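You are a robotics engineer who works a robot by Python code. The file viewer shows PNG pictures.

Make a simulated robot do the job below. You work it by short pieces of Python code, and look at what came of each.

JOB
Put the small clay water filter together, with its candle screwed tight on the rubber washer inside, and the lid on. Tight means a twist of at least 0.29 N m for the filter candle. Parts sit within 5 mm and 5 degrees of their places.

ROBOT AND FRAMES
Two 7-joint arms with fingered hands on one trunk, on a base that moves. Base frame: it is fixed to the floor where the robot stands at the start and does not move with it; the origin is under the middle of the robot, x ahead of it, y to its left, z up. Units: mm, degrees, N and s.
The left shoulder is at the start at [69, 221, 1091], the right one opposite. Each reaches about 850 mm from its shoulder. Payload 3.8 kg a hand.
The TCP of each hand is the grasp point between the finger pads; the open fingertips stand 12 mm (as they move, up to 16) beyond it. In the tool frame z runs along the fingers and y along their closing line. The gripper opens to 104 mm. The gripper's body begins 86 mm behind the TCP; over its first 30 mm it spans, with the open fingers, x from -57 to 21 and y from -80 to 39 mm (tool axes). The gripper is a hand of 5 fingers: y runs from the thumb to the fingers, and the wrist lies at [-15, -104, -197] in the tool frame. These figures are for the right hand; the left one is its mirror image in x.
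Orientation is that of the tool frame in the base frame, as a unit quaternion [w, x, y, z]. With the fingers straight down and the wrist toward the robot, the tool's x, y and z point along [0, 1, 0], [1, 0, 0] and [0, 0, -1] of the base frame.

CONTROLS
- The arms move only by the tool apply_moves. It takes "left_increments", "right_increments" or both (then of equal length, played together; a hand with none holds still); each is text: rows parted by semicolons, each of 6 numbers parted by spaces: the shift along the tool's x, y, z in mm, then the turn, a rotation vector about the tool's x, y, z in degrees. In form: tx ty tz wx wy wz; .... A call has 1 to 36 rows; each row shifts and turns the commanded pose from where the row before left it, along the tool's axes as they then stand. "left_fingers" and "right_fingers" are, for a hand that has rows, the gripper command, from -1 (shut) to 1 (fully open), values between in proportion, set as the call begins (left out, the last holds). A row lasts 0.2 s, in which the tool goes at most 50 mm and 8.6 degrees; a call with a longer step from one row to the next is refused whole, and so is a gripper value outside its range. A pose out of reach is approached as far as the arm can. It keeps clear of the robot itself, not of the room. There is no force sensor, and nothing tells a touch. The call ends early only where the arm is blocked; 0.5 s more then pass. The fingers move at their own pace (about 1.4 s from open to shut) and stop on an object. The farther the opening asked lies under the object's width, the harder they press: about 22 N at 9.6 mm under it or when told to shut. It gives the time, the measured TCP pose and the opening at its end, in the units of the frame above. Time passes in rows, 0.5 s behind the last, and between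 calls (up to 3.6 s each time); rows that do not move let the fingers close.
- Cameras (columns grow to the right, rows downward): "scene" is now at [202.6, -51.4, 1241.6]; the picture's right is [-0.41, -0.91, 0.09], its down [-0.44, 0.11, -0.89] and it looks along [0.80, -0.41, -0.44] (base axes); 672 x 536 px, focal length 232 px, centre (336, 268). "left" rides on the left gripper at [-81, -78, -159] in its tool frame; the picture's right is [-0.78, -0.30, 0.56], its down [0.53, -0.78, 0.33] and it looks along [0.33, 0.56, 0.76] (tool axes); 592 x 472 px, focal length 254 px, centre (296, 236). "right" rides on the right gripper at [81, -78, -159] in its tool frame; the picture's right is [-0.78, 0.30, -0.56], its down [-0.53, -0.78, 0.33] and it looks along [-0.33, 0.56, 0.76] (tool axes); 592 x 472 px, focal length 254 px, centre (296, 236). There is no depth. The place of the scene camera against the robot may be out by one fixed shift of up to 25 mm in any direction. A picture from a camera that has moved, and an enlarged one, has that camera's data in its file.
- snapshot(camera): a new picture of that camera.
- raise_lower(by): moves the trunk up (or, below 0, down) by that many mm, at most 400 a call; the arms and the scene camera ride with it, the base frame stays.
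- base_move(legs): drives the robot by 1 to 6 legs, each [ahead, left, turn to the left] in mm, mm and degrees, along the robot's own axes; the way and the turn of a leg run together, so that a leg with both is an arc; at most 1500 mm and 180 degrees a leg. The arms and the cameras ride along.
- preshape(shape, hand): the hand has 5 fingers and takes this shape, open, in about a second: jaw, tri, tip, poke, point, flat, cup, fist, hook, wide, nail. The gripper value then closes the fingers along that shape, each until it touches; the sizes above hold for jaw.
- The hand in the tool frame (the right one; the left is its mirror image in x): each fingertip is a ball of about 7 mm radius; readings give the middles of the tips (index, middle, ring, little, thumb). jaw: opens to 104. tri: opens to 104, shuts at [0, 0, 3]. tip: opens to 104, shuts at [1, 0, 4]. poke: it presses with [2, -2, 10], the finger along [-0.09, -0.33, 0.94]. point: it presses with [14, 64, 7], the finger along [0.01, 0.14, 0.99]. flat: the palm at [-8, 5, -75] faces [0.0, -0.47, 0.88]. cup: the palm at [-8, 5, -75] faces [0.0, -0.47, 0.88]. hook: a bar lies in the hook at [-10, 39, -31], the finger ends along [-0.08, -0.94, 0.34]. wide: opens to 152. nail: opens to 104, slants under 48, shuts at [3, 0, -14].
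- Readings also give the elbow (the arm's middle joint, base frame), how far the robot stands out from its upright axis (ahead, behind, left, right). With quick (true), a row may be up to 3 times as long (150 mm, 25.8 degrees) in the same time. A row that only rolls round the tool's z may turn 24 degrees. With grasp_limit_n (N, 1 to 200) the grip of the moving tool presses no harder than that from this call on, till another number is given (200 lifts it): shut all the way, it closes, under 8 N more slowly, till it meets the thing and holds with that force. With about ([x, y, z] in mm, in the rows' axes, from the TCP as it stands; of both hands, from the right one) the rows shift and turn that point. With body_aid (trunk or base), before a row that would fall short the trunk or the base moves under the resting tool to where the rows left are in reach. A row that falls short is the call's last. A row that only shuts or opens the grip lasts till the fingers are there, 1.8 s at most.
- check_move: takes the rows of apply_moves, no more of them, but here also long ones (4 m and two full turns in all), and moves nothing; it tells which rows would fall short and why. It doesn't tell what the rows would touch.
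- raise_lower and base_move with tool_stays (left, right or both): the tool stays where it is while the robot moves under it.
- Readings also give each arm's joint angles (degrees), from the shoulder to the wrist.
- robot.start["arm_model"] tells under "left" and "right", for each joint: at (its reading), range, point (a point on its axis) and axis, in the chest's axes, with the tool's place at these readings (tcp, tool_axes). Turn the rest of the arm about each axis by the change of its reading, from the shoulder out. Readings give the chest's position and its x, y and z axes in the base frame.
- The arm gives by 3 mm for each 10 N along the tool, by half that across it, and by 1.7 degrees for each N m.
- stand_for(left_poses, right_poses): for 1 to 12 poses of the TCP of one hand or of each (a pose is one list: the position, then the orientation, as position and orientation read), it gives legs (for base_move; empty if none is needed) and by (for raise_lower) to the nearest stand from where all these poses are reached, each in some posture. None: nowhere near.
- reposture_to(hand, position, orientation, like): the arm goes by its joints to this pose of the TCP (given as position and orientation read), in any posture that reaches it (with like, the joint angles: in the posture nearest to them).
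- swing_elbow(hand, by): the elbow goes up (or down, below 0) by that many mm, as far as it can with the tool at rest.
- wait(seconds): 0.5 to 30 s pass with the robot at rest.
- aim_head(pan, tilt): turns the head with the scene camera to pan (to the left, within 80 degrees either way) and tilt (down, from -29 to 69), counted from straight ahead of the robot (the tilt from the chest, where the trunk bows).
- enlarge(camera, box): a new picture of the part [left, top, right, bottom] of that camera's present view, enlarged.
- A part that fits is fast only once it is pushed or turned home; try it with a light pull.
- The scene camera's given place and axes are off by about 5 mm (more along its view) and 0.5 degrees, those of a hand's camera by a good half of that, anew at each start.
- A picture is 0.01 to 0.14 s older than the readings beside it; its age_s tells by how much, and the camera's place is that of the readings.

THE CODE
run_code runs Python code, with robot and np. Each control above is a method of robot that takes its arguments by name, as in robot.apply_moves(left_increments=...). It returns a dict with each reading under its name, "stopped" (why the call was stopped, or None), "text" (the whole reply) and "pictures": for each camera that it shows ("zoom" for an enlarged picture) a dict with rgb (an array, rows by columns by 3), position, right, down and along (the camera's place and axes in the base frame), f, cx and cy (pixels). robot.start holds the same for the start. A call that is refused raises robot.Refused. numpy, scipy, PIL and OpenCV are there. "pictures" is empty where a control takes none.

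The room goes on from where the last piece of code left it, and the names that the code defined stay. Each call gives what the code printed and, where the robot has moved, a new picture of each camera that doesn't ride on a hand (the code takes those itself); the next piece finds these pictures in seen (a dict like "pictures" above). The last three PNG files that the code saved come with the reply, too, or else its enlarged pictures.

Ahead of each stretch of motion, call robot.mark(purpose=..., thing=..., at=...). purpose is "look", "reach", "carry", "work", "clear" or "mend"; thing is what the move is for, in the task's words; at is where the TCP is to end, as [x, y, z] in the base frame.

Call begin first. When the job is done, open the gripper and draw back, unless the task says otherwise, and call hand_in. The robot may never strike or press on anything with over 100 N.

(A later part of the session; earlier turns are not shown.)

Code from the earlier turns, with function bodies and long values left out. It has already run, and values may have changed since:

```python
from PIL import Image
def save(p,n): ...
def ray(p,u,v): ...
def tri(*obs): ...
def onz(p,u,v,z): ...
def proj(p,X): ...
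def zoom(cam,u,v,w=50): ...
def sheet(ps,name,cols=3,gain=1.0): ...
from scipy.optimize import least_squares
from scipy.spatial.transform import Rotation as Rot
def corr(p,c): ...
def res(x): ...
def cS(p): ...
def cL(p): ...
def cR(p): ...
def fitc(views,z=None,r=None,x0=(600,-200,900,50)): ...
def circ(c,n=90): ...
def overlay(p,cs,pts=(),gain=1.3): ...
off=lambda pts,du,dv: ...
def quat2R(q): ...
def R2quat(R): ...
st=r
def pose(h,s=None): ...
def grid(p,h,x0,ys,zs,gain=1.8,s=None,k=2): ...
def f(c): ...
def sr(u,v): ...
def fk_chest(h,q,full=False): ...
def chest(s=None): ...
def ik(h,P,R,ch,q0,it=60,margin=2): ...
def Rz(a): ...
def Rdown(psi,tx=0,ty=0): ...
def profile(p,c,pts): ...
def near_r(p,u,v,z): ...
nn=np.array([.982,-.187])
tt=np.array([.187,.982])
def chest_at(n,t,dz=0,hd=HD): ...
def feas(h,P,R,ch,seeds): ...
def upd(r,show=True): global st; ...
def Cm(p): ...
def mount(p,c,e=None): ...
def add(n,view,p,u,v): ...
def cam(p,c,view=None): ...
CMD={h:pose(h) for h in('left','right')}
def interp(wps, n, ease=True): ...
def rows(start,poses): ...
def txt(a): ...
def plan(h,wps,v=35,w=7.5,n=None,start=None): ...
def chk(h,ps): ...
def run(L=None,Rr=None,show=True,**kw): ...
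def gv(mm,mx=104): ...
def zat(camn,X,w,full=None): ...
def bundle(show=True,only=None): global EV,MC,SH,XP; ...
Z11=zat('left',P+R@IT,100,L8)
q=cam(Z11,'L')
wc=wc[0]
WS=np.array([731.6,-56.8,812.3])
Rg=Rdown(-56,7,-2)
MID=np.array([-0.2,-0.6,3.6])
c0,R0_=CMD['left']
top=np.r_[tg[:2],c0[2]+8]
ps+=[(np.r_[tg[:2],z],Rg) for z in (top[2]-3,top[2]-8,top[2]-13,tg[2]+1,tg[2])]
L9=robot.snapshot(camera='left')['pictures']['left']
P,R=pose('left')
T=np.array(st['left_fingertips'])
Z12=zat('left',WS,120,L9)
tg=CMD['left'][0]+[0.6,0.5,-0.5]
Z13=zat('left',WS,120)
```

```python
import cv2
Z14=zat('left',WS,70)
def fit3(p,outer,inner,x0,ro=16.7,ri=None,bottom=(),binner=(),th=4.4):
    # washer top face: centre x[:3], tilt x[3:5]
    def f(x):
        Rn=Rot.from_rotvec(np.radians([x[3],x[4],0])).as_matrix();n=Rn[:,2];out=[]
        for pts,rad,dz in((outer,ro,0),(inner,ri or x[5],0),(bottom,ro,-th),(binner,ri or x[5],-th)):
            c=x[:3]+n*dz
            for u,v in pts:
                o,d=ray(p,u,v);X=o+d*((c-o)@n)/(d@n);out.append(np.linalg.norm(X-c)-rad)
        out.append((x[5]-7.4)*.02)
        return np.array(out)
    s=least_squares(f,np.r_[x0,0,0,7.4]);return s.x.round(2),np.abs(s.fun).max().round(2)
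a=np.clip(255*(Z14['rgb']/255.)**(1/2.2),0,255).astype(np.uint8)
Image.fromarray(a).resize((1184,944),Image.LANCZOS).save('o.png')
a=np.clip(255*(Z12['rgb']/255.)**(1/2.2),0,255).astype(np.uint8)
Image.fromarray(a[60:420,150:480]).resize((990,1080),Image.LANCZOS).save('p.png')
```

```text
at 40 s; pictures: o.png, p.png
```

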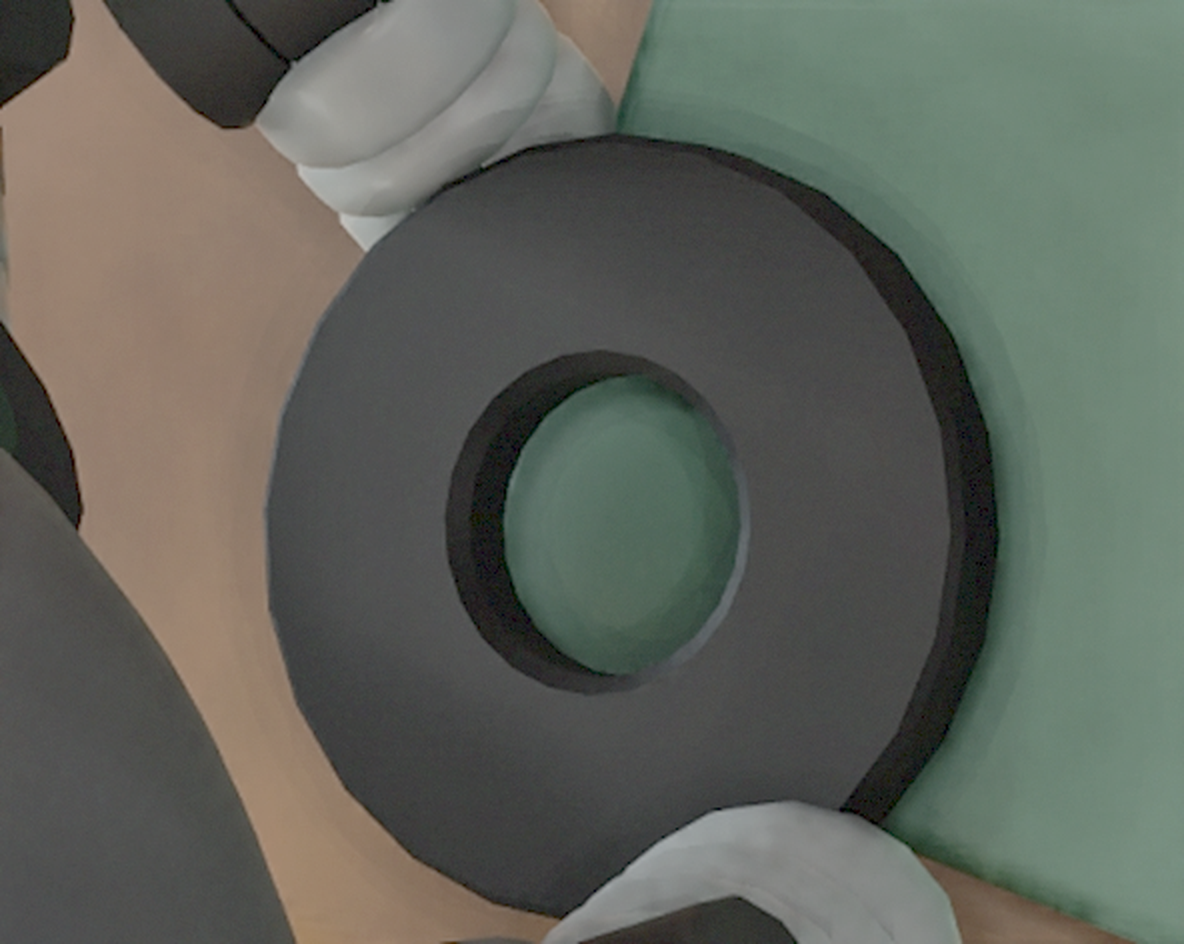

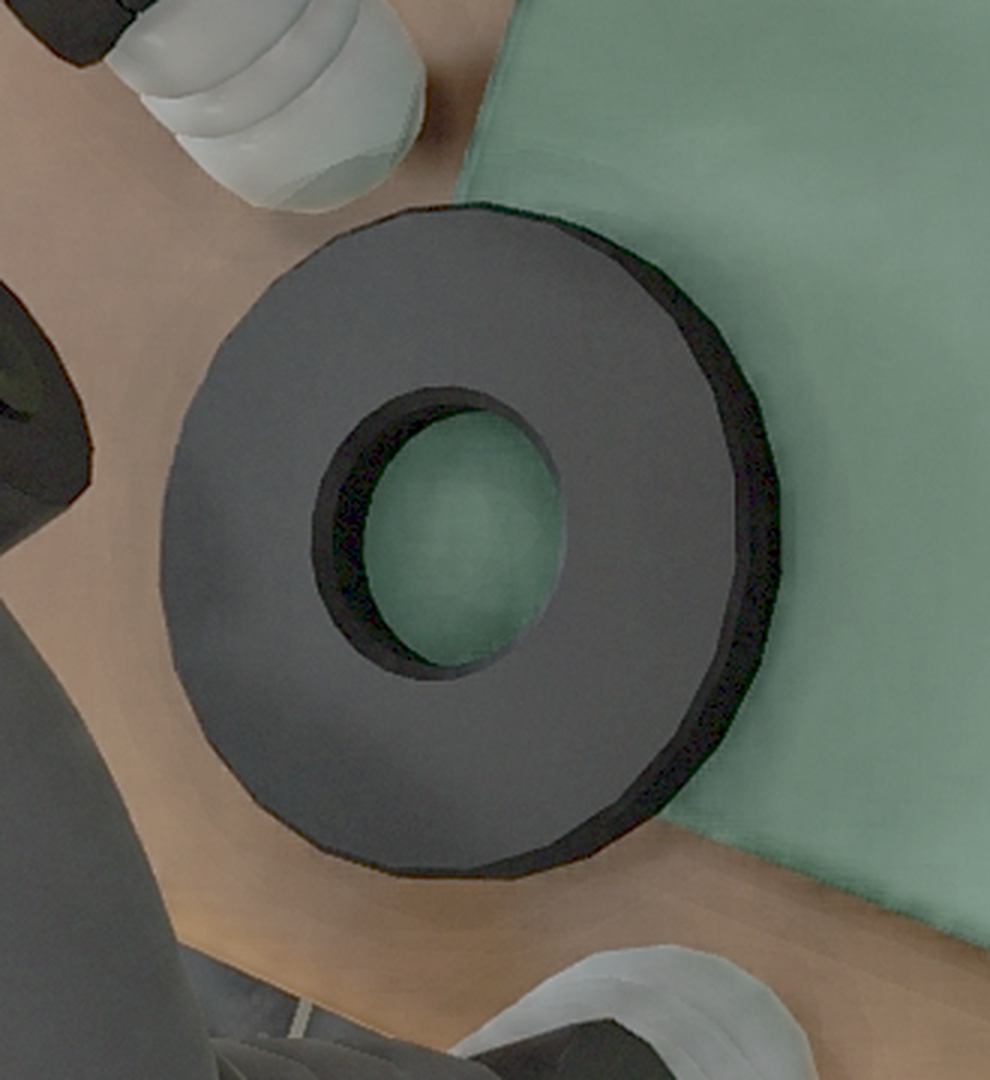

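```python
sc=lambda pts,k,du=0,dv=0:[(u/k+du,v/k+dv) for u,v in pts]
o1=[(160,590),(165,490),(200,385),(265,295),(335,235),(410,208),(545,222),(625,265),(680,330),(718,405),(737,490),(733,585),(708,680),(655,765),(580,830),(490,862),(320,855),(255,800),(205,730),(175,665)]
i1=[(312,545),(325,475),(370,410),(440,386),(510,405),(555,470),(567,535),(550,600),(500,660),(440,680),(375,660),(330,610)]
b1=[(660,268),(715,325),(760,400),(780,490),(780,575),(762,665),(722,750),(660,818),(590,855),(510,879)]
bi1=[(365,540),(380,480),(420,430),(378,600),(410,650)]
print('before',fit3(cam(Z12,'L'),sc(o1,3,150,60),sc(i1,3,150,60),(732,-57,814),bottom=sc(b1,3,150,60)))
o2=[(265,510),(283,415),(320,320),(375,245),(720,160),(790,198),(850,255),(905,330),(940,420),(950,520),(938,630),(900,730),(845,805),(500,903),(415,858),(345,790),(295,700),(270,610)]
i2=[(446,520),(462,450),(510,385),(595,350),(670,372),(725,430),(750,520),(735,590),(680,662),(595,694),(520,670),(465,600)]
b2=[(830,195),(900,258),(955,340),(988,430),(999,530),(985,640),(948,735),(885,820)]
print('now',fit3(cam(Z14,'L'),sc(o2,2),sc(i2,2),(732,-57,814),bottom=sc(b2,2)))
P,R=pose('left');T=np.array(st['left_fingertips']);print(P+R@T[0],P+R@T[4],R.round(2))
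q=cam(Z12,'L')
print(fitc([(q,sc(bi1,3,150,60))],z=810.8,x0=(732,-57,811,6.5)))
```

```text
before (array([ 7.3008e+02, -5.8280e+01,  8.1612e+02, -3.8000e-01,  2.0800e+00,
        7.3100e+00]), np.float64(0.52))
now (array([ 7.2874e+02, -5.6420e+01,  8.1833e+02, -3.6200e+00, -3.0000e-01,
        7.2800e+00]), np.float64(0.3))
[742.80044503 -72.31478303 808.29685678] [719.06511656 -38.10618643 815.50907564] [[ 0.83  0.56 -0.1 ]
 [ 0.56 -0.82  0.08]
 [-0.03 -0.12 -0.99]]
(array([730.3, -58.4, 810.8,   6.8]), np.float64(0.1))
at 40 s; pictures: none, as the robot has not moved
```

```python
robot.mark(purpose='carry',thing='rubber washer',at=[619.6,-201,840])
c0=CMD['left'][0]
ps=[(c0+[0,0,4],Rg),(c0+[0,0,12],Rg),(c0+[-4,-3,22],Rg),(c0+[-12,-9,32],Rg),(c0+[-18,-14,40],Rg)]
run(ps)
BOXW=None
def toolzoom():
    return robot.enlarge(camera='left',box=BW)['pictures']['zoom']
# same box as Z14
k=Z14['f']/254.3;l=296-Z14['cx']/k;t=236-Z14['cy']/k;print(l,t,592/k,472/k)
BW=[int(round(l)),int(round(t)),int(round(l+592/k)),int(round(t+472/k))]
Z15=toolzoom();print(Z15['f'],Z15['cx'],Z15['cy'],Z14['f'],Z14['cx'],Z14['cy'])
sheet([Z14,Z15],'q.png',2,2.0)
```

```text
left t 41.3 stopped None P [714.4 -70.6 856.3] err [0.3 0.1 0.6] rot err [ 0.1  -0.03  0.02] gap 29.4 
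  tips [[0.5, 20.0, 4.4], [8.9, -1.3, -59.3], [25.5, -4.7, -64.6], [37.1, -4.8, -70.7], [-0.1, -22.2, 2.3]] 
  J [64.8, 42.8, -43.2, 93.1, 70.1, -79.6, -9.2] elbow [446.5, 213.2, 971.7] chest [143.0, -137.7, 1098.5]
266.0009718218172 253.595015344555 70.00167395145542 55.812145447782015
2150.6 253.7 -148.8 2150.6 253.7 -148.8
at 41 s; pictures: scene, q.png
```

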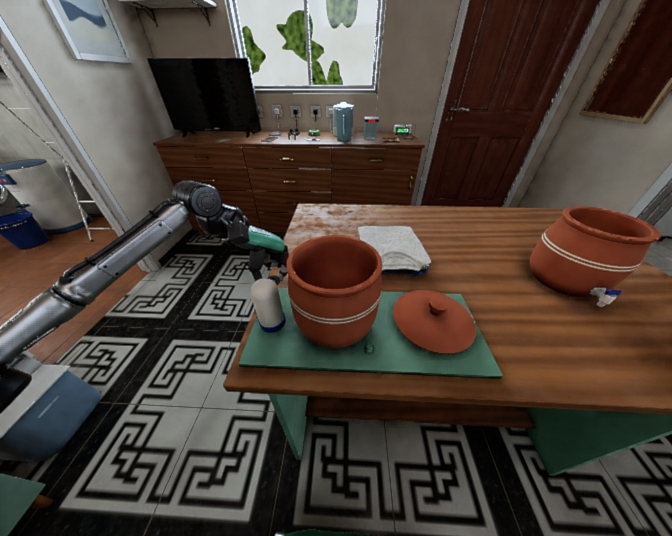

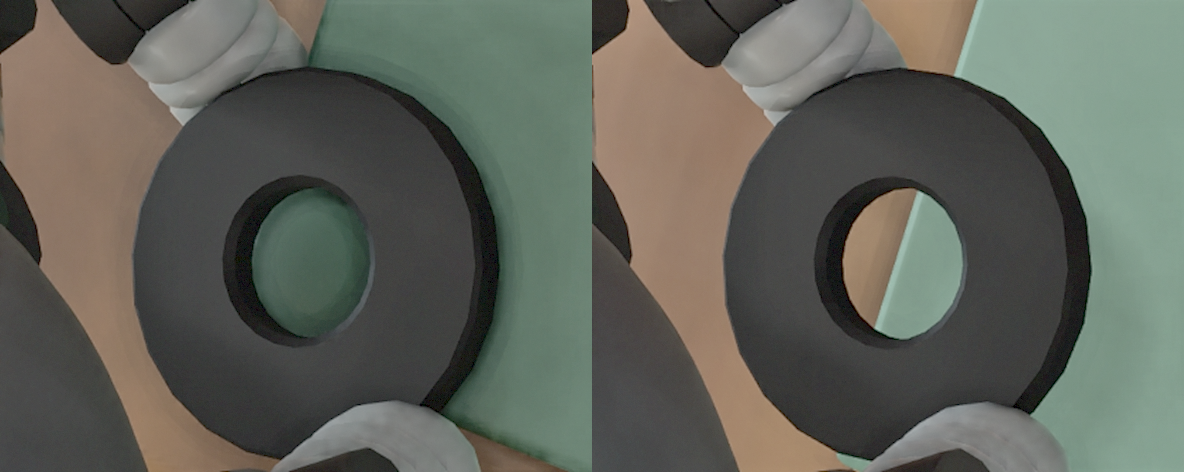

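```python
Ri=Rdown(-56,11.3,-1.5)
ST=XP['stub'].copy()
wps=[((706,-82,940),Rdown(-56,9,-2)),((690,-105,1003),Rdown(-56,10,-2)),((650,-160,1012),Ri),((618,-195,1000),Ri),((613,-198,965),Ri)]
ps=plan('left',wps,v=28);print(len(ps));chk('left',ps)
run(ps)
def look(tag):
    full=robot.snapshot(camera='left')['pictures']['left']
    return dict(full=full,st=st,w=toolzoom(),stub=zat('left',XP['stub'],60,full),sc=zoom('scene',320,250,190))
V1=look('a');sheet([V1['full'],V1['w'],V1['stub'],V1['sc']],'r.png',2,1.7)
```

```text
15
every row is in reach
left fingertips at the last pose, as now bent (base frame): [[624.0, -214.0, 957.0], [626.0, -201.0, 1023.0], [640.0, -190.0, 1029.0], [650.0, -184.0, 1035.0], [601.0, -180.0, 968.0]]
left t 44.8 stopped None P [ 613.  -199.1  966.3] err [ 0.  -1.1  1.3] rot err [-0.24 -0.11  0.11] gap 29.0 
  tips [[0.5, 20.0, 4.4], [8.9, -1.3, -59.3], [25.5, -4.7, -64.6], [37.1, -4.8, -70.7], [-0.1, -22.2, 2.3]] 
  J [80.0, 26.6, -49.6, 103.0, 67.6, -97.6, 17.9] elbow [494.8, 129.2, 1011.8] chest [141.5, -137.9, 1100.3]
at 45 s; pictures: scene, r.png
```

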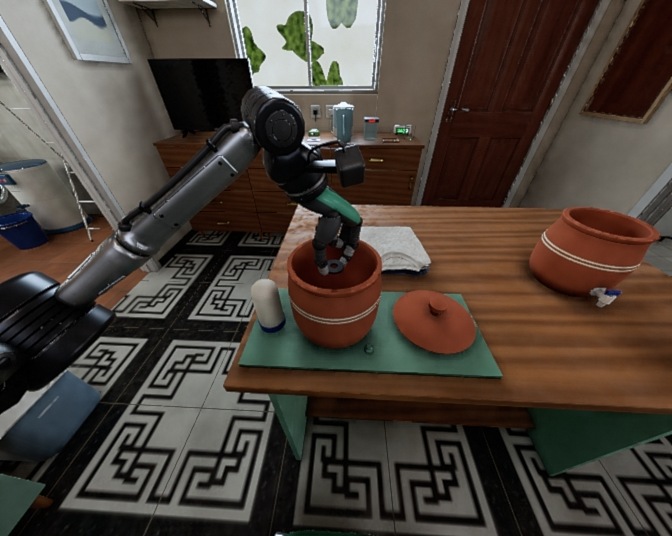

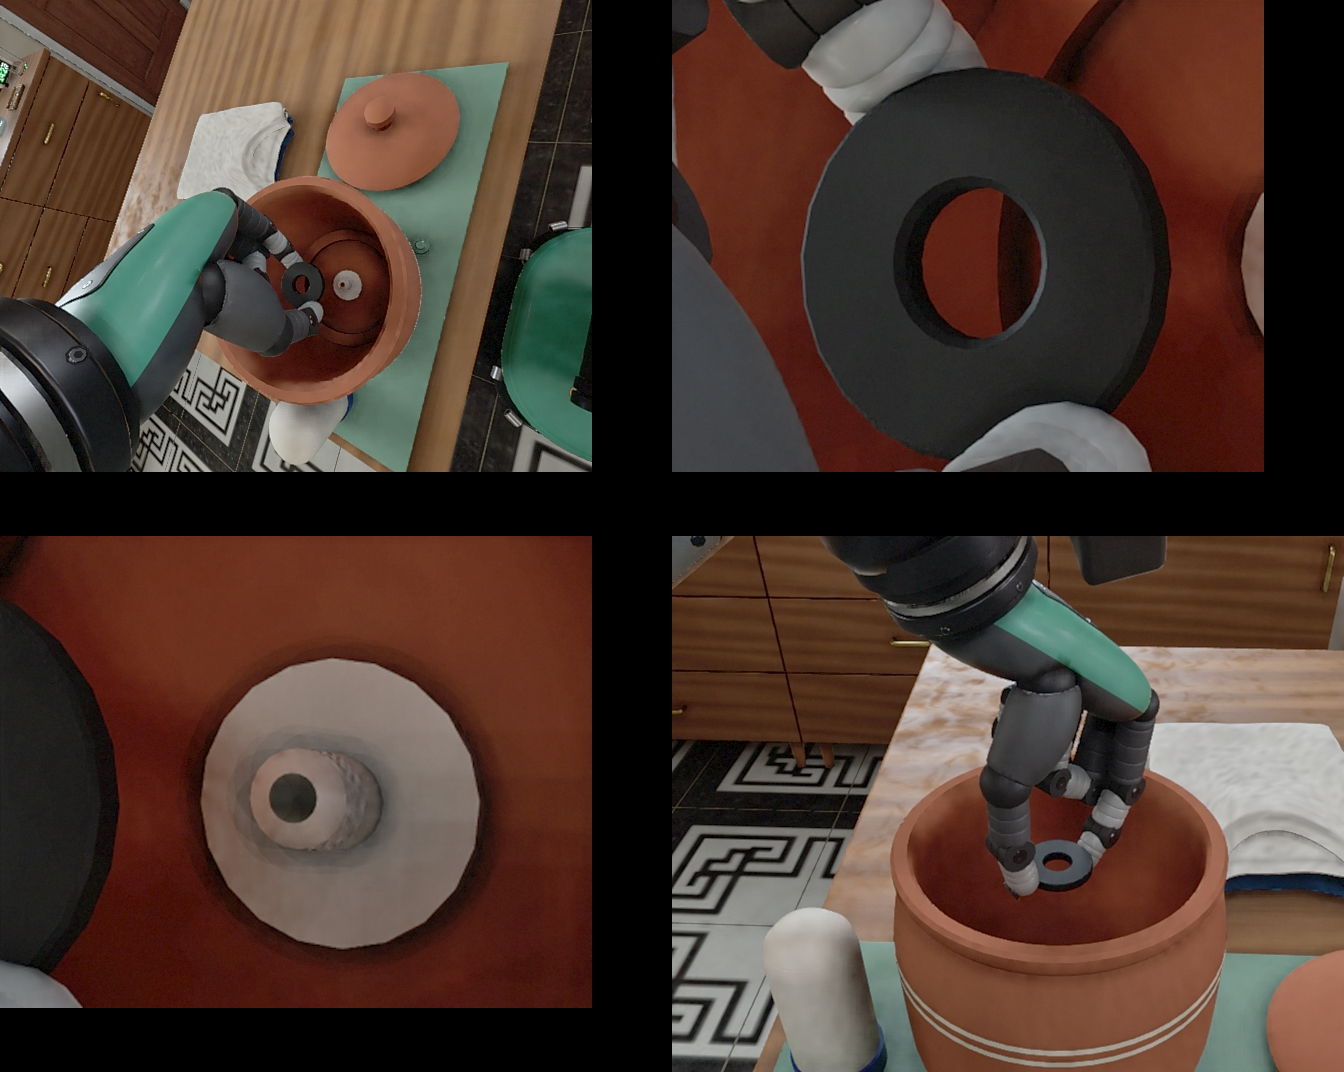

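```python
F=[zoom('left',421,245,40),zoom('left',379,112,50),zoom('left',508,63,40),zoom('left',346,79,40),zoom('left',345,285,40)]
sheet(F,'s.png',3,1.6)
Fs=zoom('scene',334,267,28)
a=np.clip(255*(Fs['rgb']/255.)**(1/2.0),0,255).astype(np.uint8);Image.fromarray(a).save('t.png')
a=np.clip(255*(V1['w']['rgb']/255.)**(1/2.4),0,255).astype(np.uint8);Image.fromarray(a).resize((1184,944),Image.LANCZOS).save('u.png')
```

```text
at 45 s; pictures: s.png, t.png, u.png
```

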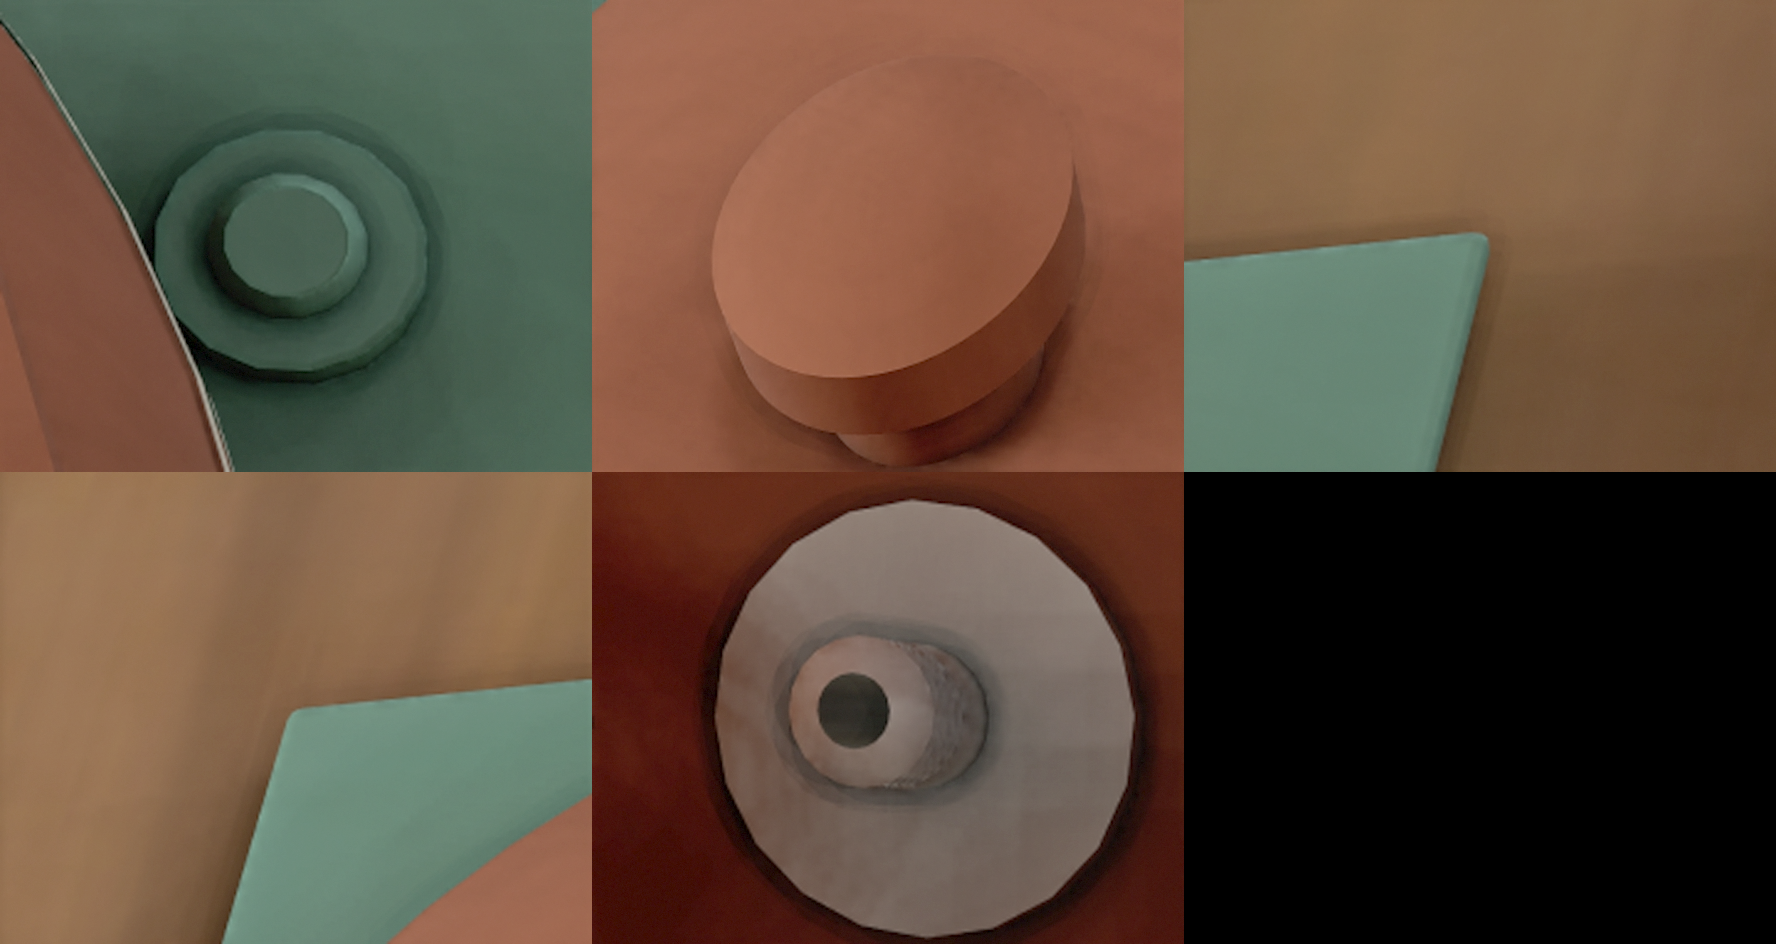

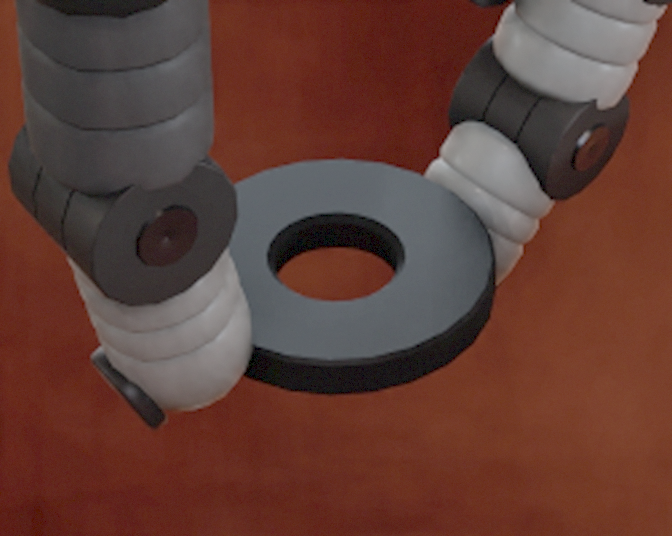

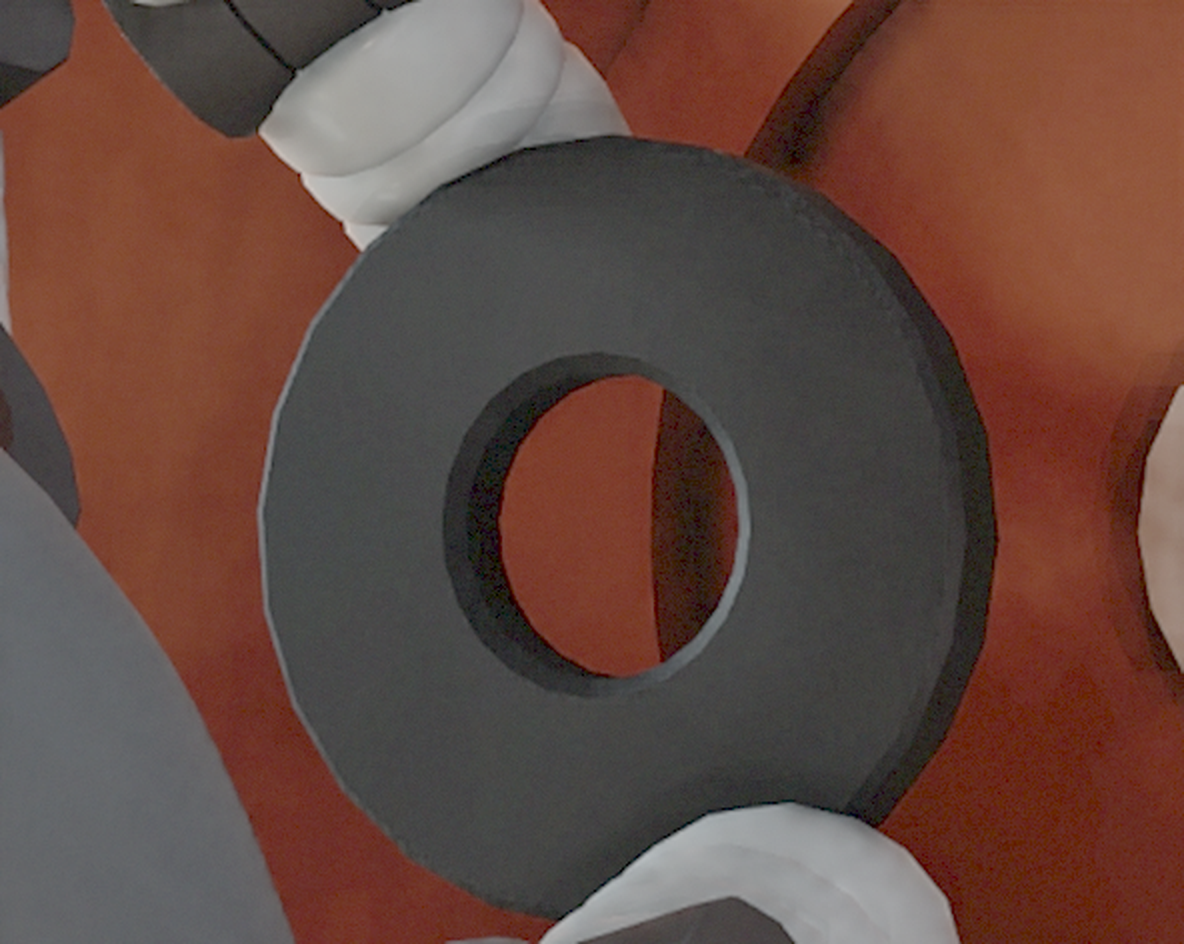

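```python
add('peg','L10',F[0],286,241);add('knob','L10',F[1],894-592,216);add('mNR','L10',F[2],1489-1184,232);add('mFR','L10',F[3],290,710-472)
add('stub','L10',F[4],854-592,710-472);add('plate','L10',F[4],925-592,719-472)
bundle(only=['stub','plate','peg','knob','mNR','washer'])
P,R=pose('left')
o3=[(259,515),(275,410),(312,322),(365,250),(265,610),(290,700),(340,790),(410,860),(495,905),(440,188),(520,148)]
i3=[(443,520),(460,450),(510,385),(595,351),(670,373),(725,430),(751,520),(736,592),(680,665),(595,696),(518,671),(463,600)]
b3=[(830,195),(900,260),(955,345),(987,435),(997,540),(983,640),(945,740),(882,822)]
qw=cam(V1['w'],'L','L10')
fw=fit3(qw,sc(o3,2),sc(i3,2),P+[0,0,0],ro=16.9,bottom=sc(b3,2),th=3.6);print('left only',fw)
qs=cam(Fs,'S','S2')
fs=fit3(qs,[(236,183),(290,163),(340,158),(420,175),(475,212),(493,255)],[(267,257),(290,225),(338,212),(385,226),(405,256),(385,287),(335,301),(288,288)],P,ro=16.9,bottom=[(250,379),(330,394),(410,382),(470,345),(492,305)],th=3.6);print('scene only',fs)
print('tri',tri((qw,597/2,523/2),(qs,336,256)))
WT=R.T@(fw[0][:3]-P);print('washer top in tool',WT,P)
q=cam(F[4],'L','L10')
for zz in (838,839,840):print(zz,fitc([(q,off([(790,710),(810,657),(862,635),(915,660),(935,712),(915,765),(862,788),(810,762)],592,472))],z=zz,x0=(619,-201,839,6)))
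print(fitc([(q,off([(715,700),(750,592),(850,512),(978,508),(1088,586),(1135,718),(1100,848),(995,929),(865,927),(755,845)],592,472))],z=XP['plate'][2],x0=(619,-201,839,18)))
```

```text
S [ 1.2   0.22 -2.   -0.36  0.29 -0.29]
L [-0.55 -0.85  3.72  0.08  0.22 -0.12]
R [-0.28  0.84 -0.73 -0.06 -0.03 -0.07]
sdL [0.56 0.6  1.29 0.1  0.12 0.12] shift [-5.9  6.2 -6.4] max res 1.5 rms 0.37
peg [ 540.2 -255.5  822.6] [0.7 0.6 1.4]
mNR [ 458.3 -473.2  810.3] [1.  1.1 1.5]
knob [ 586.9 -404.   866.4] [0.8 0.8 1.4]
stub [ 619.7 -200.9  841.2] [0.7 0.5 1.6]
plate [ 619.6 -200.9  822.3] [0.7 0.5 1.7]
washer [696.6 -90.  815.6] [0.9 0.5 1.7]
left only (array([ 6.1035e+02, -1.9894e+02,  9.6826e+02,  7.2000e-01, -5.4000e-01,
        7.2900e+00]), np.float64(0.23))
scene only (array([ 6.0921e+02, -1.9850e+02,  9.6839e+02, -3.0000e-02, -1.7900e+00,
        7.2000e+00]), np.float64(0.47))
tri (array([ 610.8, -198.8,  967.5]), [0.1, 0.1])
washer top in tool [-2.14737877 -1.96346979 -1.55667942] [ 613.  -199.1  966.3]
838 (array([ 620.1, -200.9,  838. ,    6. ]), np.float64(0.05))
839 (array([ 619.8, -201. ,  839. ,    6. ]), np.float64(0.05))
840 (array([ 619.5, -201. ,  840. ,    6. ]), np.float64(0.05))
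(array([ 620.1, -200.9,  822.3,   18.1]), np.float64(0.08))
at 45 s; pictures: none, as the robot has not moved
```

```python
WT=np.array([-1.9,-2.1,-1.1]);STB=np.array([619.8,-201.0,839.0])
ERR=np.array([0.2,-0.7,0.5])
def tcp_for(wtop):return np.array(wtop)-Ri@WT-ERR
robot.mark(purpose='carry',thing='rubber washer',at=list(tcp_for(STB-[0,0,2]).round(1)))
wps=[(tcp_for(STB+[-7,1,75]),Ri),(tcp_for(STB+[-3,0,42]),Ri),(tcp_for(STB+[0,0,20]),Ri)]
run(plan('left',wps,v=14))
V2=look('b');sheet([V2['full'],V2['w'],V2['stub'],V2['sc']],'v.png',2,1.9)
```

```text
left t 47.2 stopped None P [ 622.8 -200.5  858.2] err [0.6 0.3 1.2] rot err [-0.24 -0.11  0.11] gap 29.0 
  tips [[-0.3, 19.4, 3.7], [8.9, -1.3, -59.3], [25.5, -4.7, -64.6], [37.1, -4.8, -70.7], [-0.1, -22.2, 2.3]] 
  J [69.9, 29.9, -55.6, 102.9, 60.1, -85.6, 14.8] elbow [474.7, 149.5, 966.1] chest [143.4, -137.9, 1098.7]
at 47 s; pictures: scene, v.png
```

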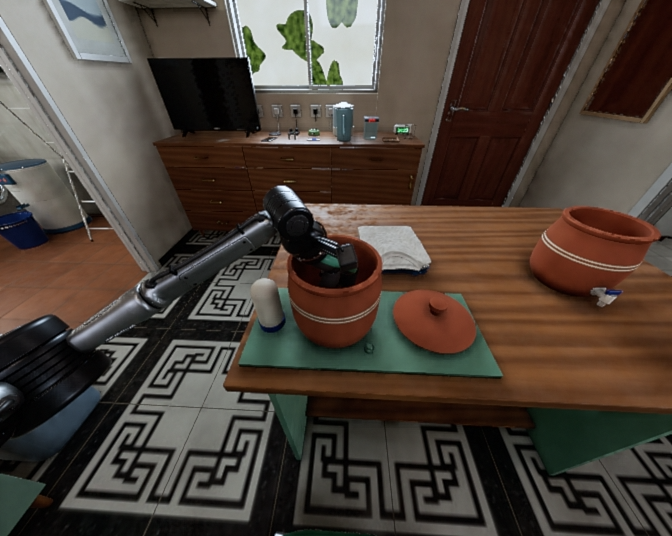

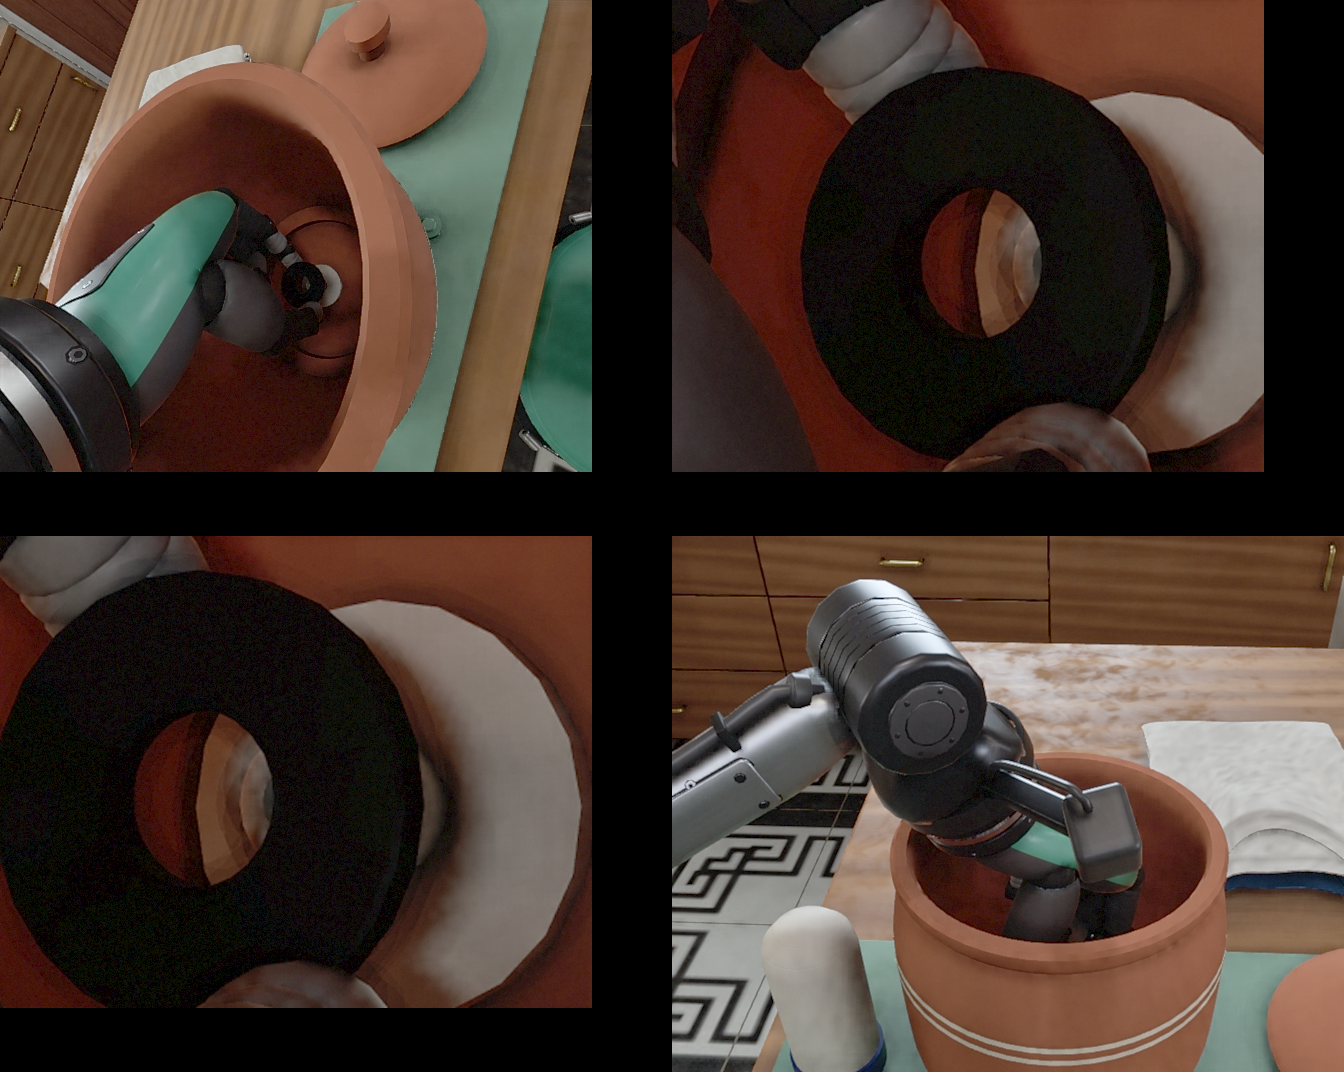

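```python
def edge_fit(p,c0,band=8,inside_bright=True,minc=25):
    # refine a horizontal circle from its brightness edge
    g=cv2.GaussianBlur(p['rgb'][:,:,2].astype(np.float32),(0,0),1.0)
    from scipy.ndimage import map_coordinates
    uv=proj(p,circ(c0,120)[:-1]);cc=proj(p,c0[:3])[0];pts=[]
    for a in uv:
        d=(a-cc)/np.linalg.norm(a-cc);s=np.arange(-band,band+.01,.25);L=a+s[:,None]*d
        if L.min()<2 or L[:,0].max()>g.shape[1]-3 or L[:,1].max()>g.shape[0]-3:continue
        v=map_coordinates(g,[L[:,1]-.5,L[:,0]-.5],order=1);dv=-np.gradient(v)*(1 if inside_bright else -1);i=dv.argmax()
        if 4<i<len(s)-5 and abs(v[:max(i-6,1)].mean()-v[min(i+6,len(s)-1):].mean())>minc:pts.append(tuple(L[i]))
    return pts
def plate_off(V,show=True):
    q=cam(V['stub'],'L');P,R=pose('left',V['st'])
    c=np.array([620.1,-200.9,822.3,18.1])
    for b in(25,8):
        pts=edge_fit(q,c,b,minc=14)
        f=lambda x:np.array([np.linalg.norm(onz(q,u,v,822.3)[:2]-x)-18.0 for u,v in pts])
        s=least_squares(f,c[:2],loss='cauchy',f_scale=.15);c[:2]=s.x
    f2=lambda x:np.array([np.linalg.norm(onz(q,u,v,x[2])[:2]-x[:2])-18.0 for u,v in pts])
    s2=least_squares(f2,c[:3],loss='cauchy',f_scale=.15)
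    w=P+R@WT
    print('n',len(pts),'plate',c[:2].round(2),'free z',s2.x.round(2),'washer top',w.round(2),'need',(c[:2]-w[:2]).round(2))
    return c,w,q
c,w,q=plate_off(V2)
V1b=dict(V1);V1b['stub']=F[4];plate_off(V1b)
sheet([overlay(q,[c,(*c[:2],839,6),(*c[:2],822.3,6),(*w,7.3)],[],2.2)],'w.png',1)
```

```text
n 55 plate [ 620.38 -200.43] free z [ 620.79 -200.47  821.01] washer top [ 620.22 -200.02  859.73] need [ 0.16 -0.41]
n 111 plate [ 620.24 -200.77] free z [ 620.74 -200.77  820.64] washer top [ 610.42 -198.62  967.83] need [ 9.82 -2.15]
at 47 s; pictures: w.png
```

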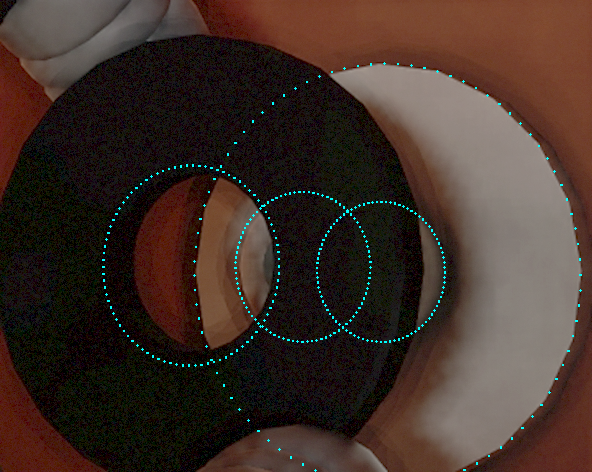

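```python
c0=CMD['left'][0];d=np.array([0.2,-0.4,845.8-859.7])
run([(c0+d*u,Ri) for u in(.15,.4,.65,.85,1)])
V3=look('c');c,w,q=plate_off(V3)
sheet([overlay(q,[c,(*c[:2],839,6)],[],2.2),overlay(V3['w'],[],[],2.2)],'x.png',2)
```

```text
left t 48.7 stopped None P [ 622.  -200.4  842.5] err [-0.4  0.8 -0.6] rot err [-0.24 -0.11  0.11] gap 17.1 
  tips [[0.2, 16.5, 4.1], [8.3, -3.5, -48.5], [25.0, -7.3, -56.1], [35.9, -8.2, -62.6], [0.0, -14.8, 3.2]] 
  J [68.7, 30.0, -56.2, 102.6, 59.0, -84.2, 14.4] elbow [470.6, 154.2, 958.8] chest [143.4, -137.8, 1098.7]
n 41 plate [ 620.45 -201.4 ] free z [ 620.99 -201.46  820.67] washer top [ 619.42 -199.92  844.03] need [ 1.03 -1.47]
at 49 s; pictures: scene, x.png
```

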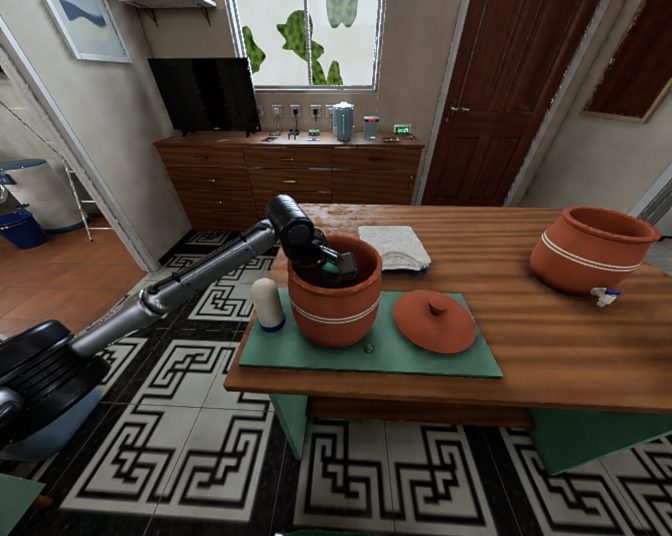

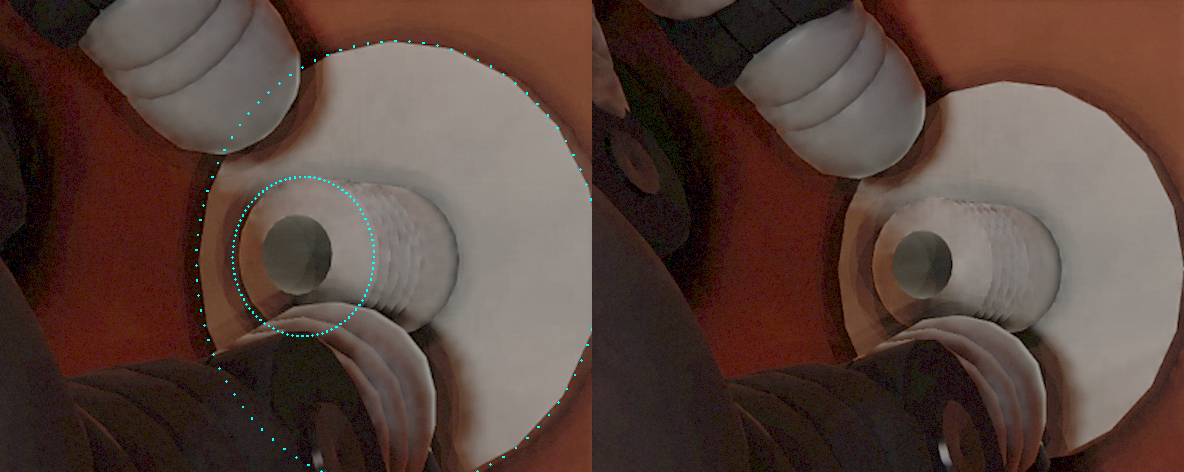

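```python
full=robot.snapshot(camera='left')['pictures']['left']
G=[full,zoom('left',290,285,220),zoom('scene',335,270,120),zoom('left',300,340,120)]
sheet(G,'y.png',2,2.3)
```

```text
at 49 s; pictures: y.png
```

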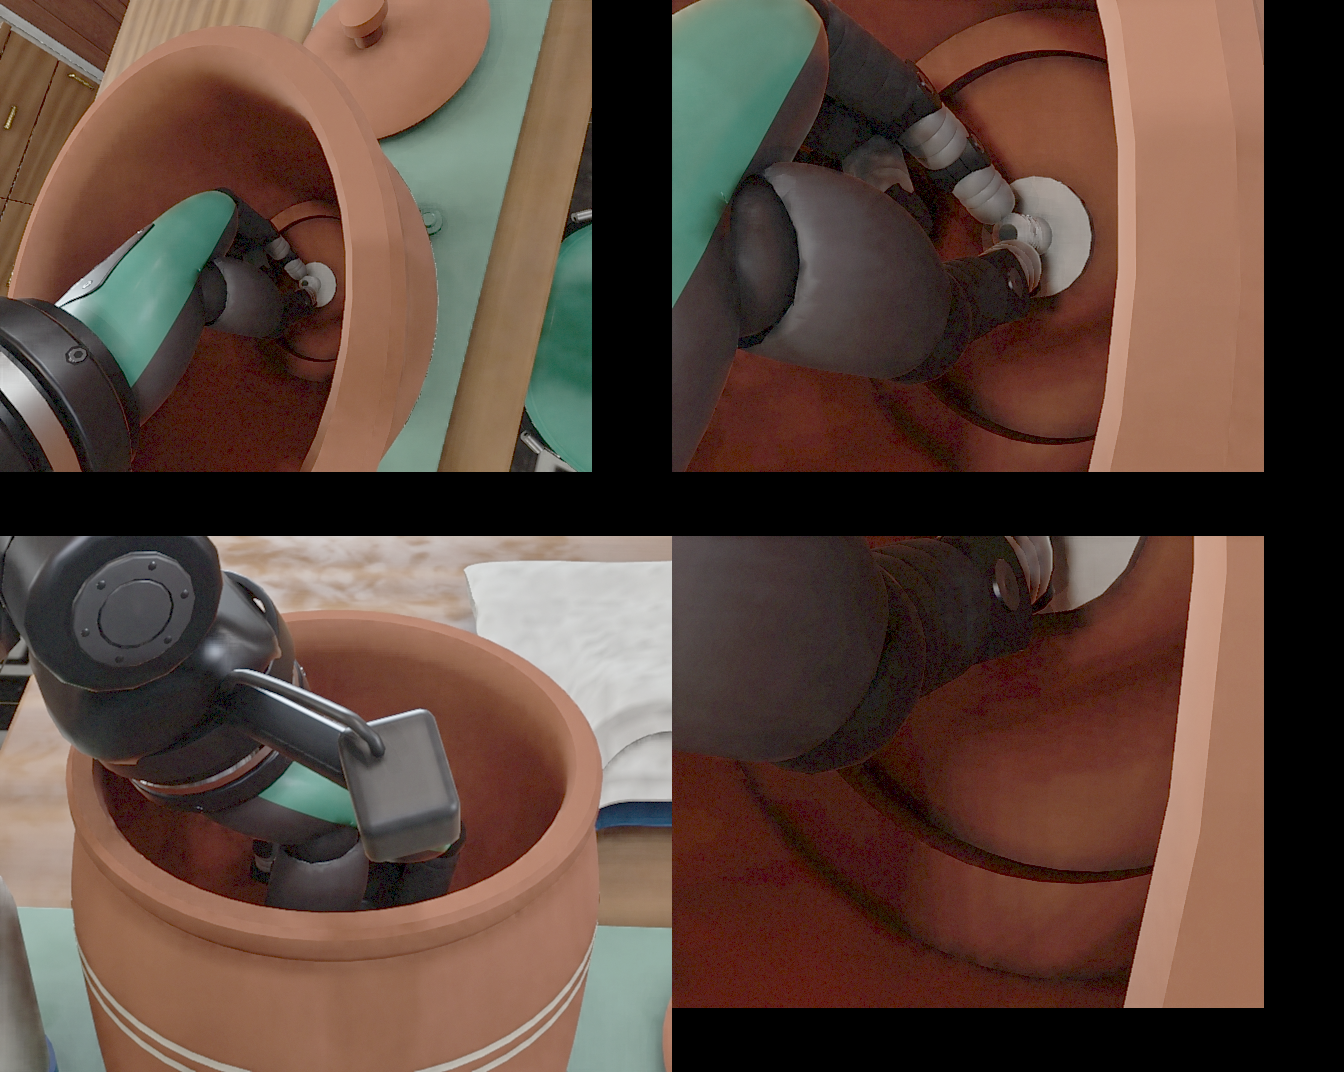

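```python
robot.mark(purpose='mend',thing='rubber washer',at=[618,-199,950])
c0=CMD['left'][0]
ps=[(c0+[0,0,2],Ri),(c0+[0,0,6],Ri)]
ps+=plan('left',[(c0+[-3,0,35],Ri),(c0+[-6,1,105],Ri)],v=22,start=ps[-1])
run(ps,left_fingers=gv(26))
full=robot.snapshot(camera='left')['pictures']['left']
G=[full,zat('left',XP['plate'],180,full),zoom('scene',335,270,120)]
sheet(G,'y.png',2,2.0)
```

```text
left t 51.6 stopped None P [ 617.6 -200.3  949.2] err [ 1.2 -0.1  1.1] rot err [-0.24 -0.11  0.11] gap 23.5 
  tips [[0.0, 20.6, 3.9], [9.0, -3.7, -48.3], [25.0, -6.8, -54.8], [35.9, -8.2, -62.6], [0.7, -20.7, 3.0]] 
  J [78.6, 26.8, -50.4, 102.7, 66.3, -95.9, 17.2] elbow [493.0, 132.7, 1002.3] chest [143.3, -137.9, 1098.7]
at 52 s; pictures: scene, y.png
```

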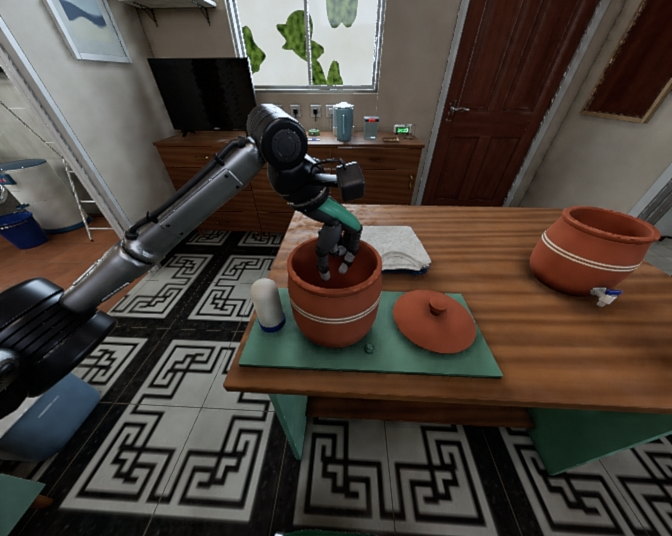

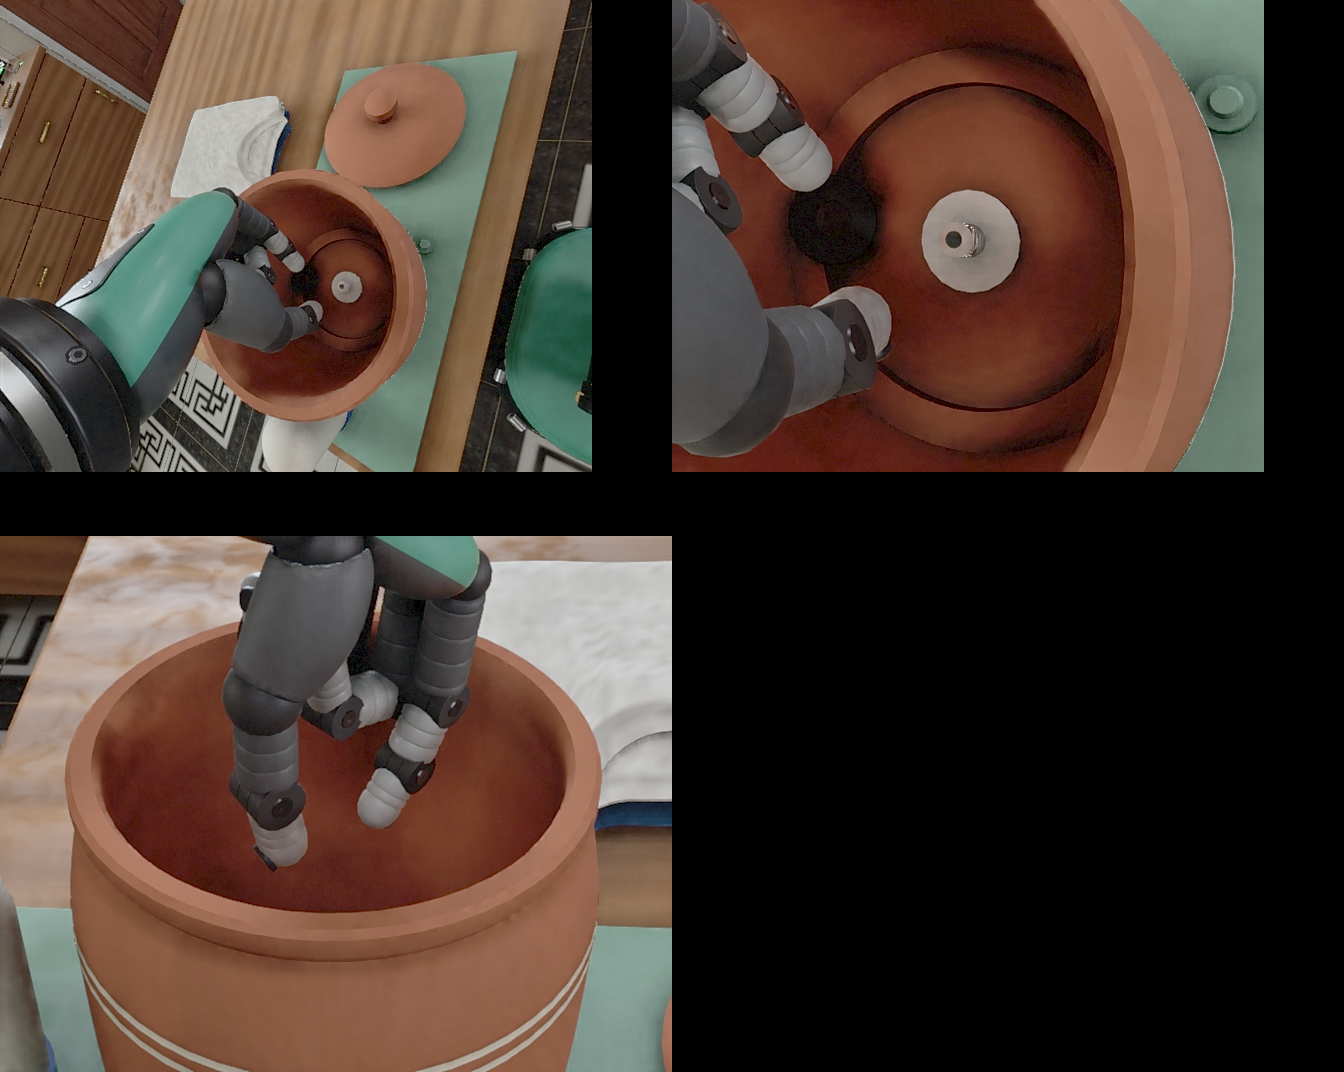

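```python
def avgzoom(camn,u,v,w,n=6):
    ps=[zoom(camn,u,v,w) for _ in range(n)];q=dict(ps[0]);q['rgb']=np.mean([p['rgb'].astype(float) for p in ps],axis=0);return q
def big(p,name,g=2.2,k=2,mul=1.0):
    a=np.clip(255*(np.clip(p['rgb']*mul,0,255)/255.)**(1/g),0,255).astype(np.uint8);im=Image.fromarray(a);im.resize((im.size[0]*k,im.size[1]*k),Image.LANCZOS).save(name)
stW=st
Wz=avgzoom('left',305,281,56);big(Wz,'z1.png',2.2,2,4.0)
Fz=avgzoom('left',345,290,160,3);big(Fz,'z2.png',2.0,2,1.5)
```

```text
at 52 s; pictures: z1.png, z2.png
```

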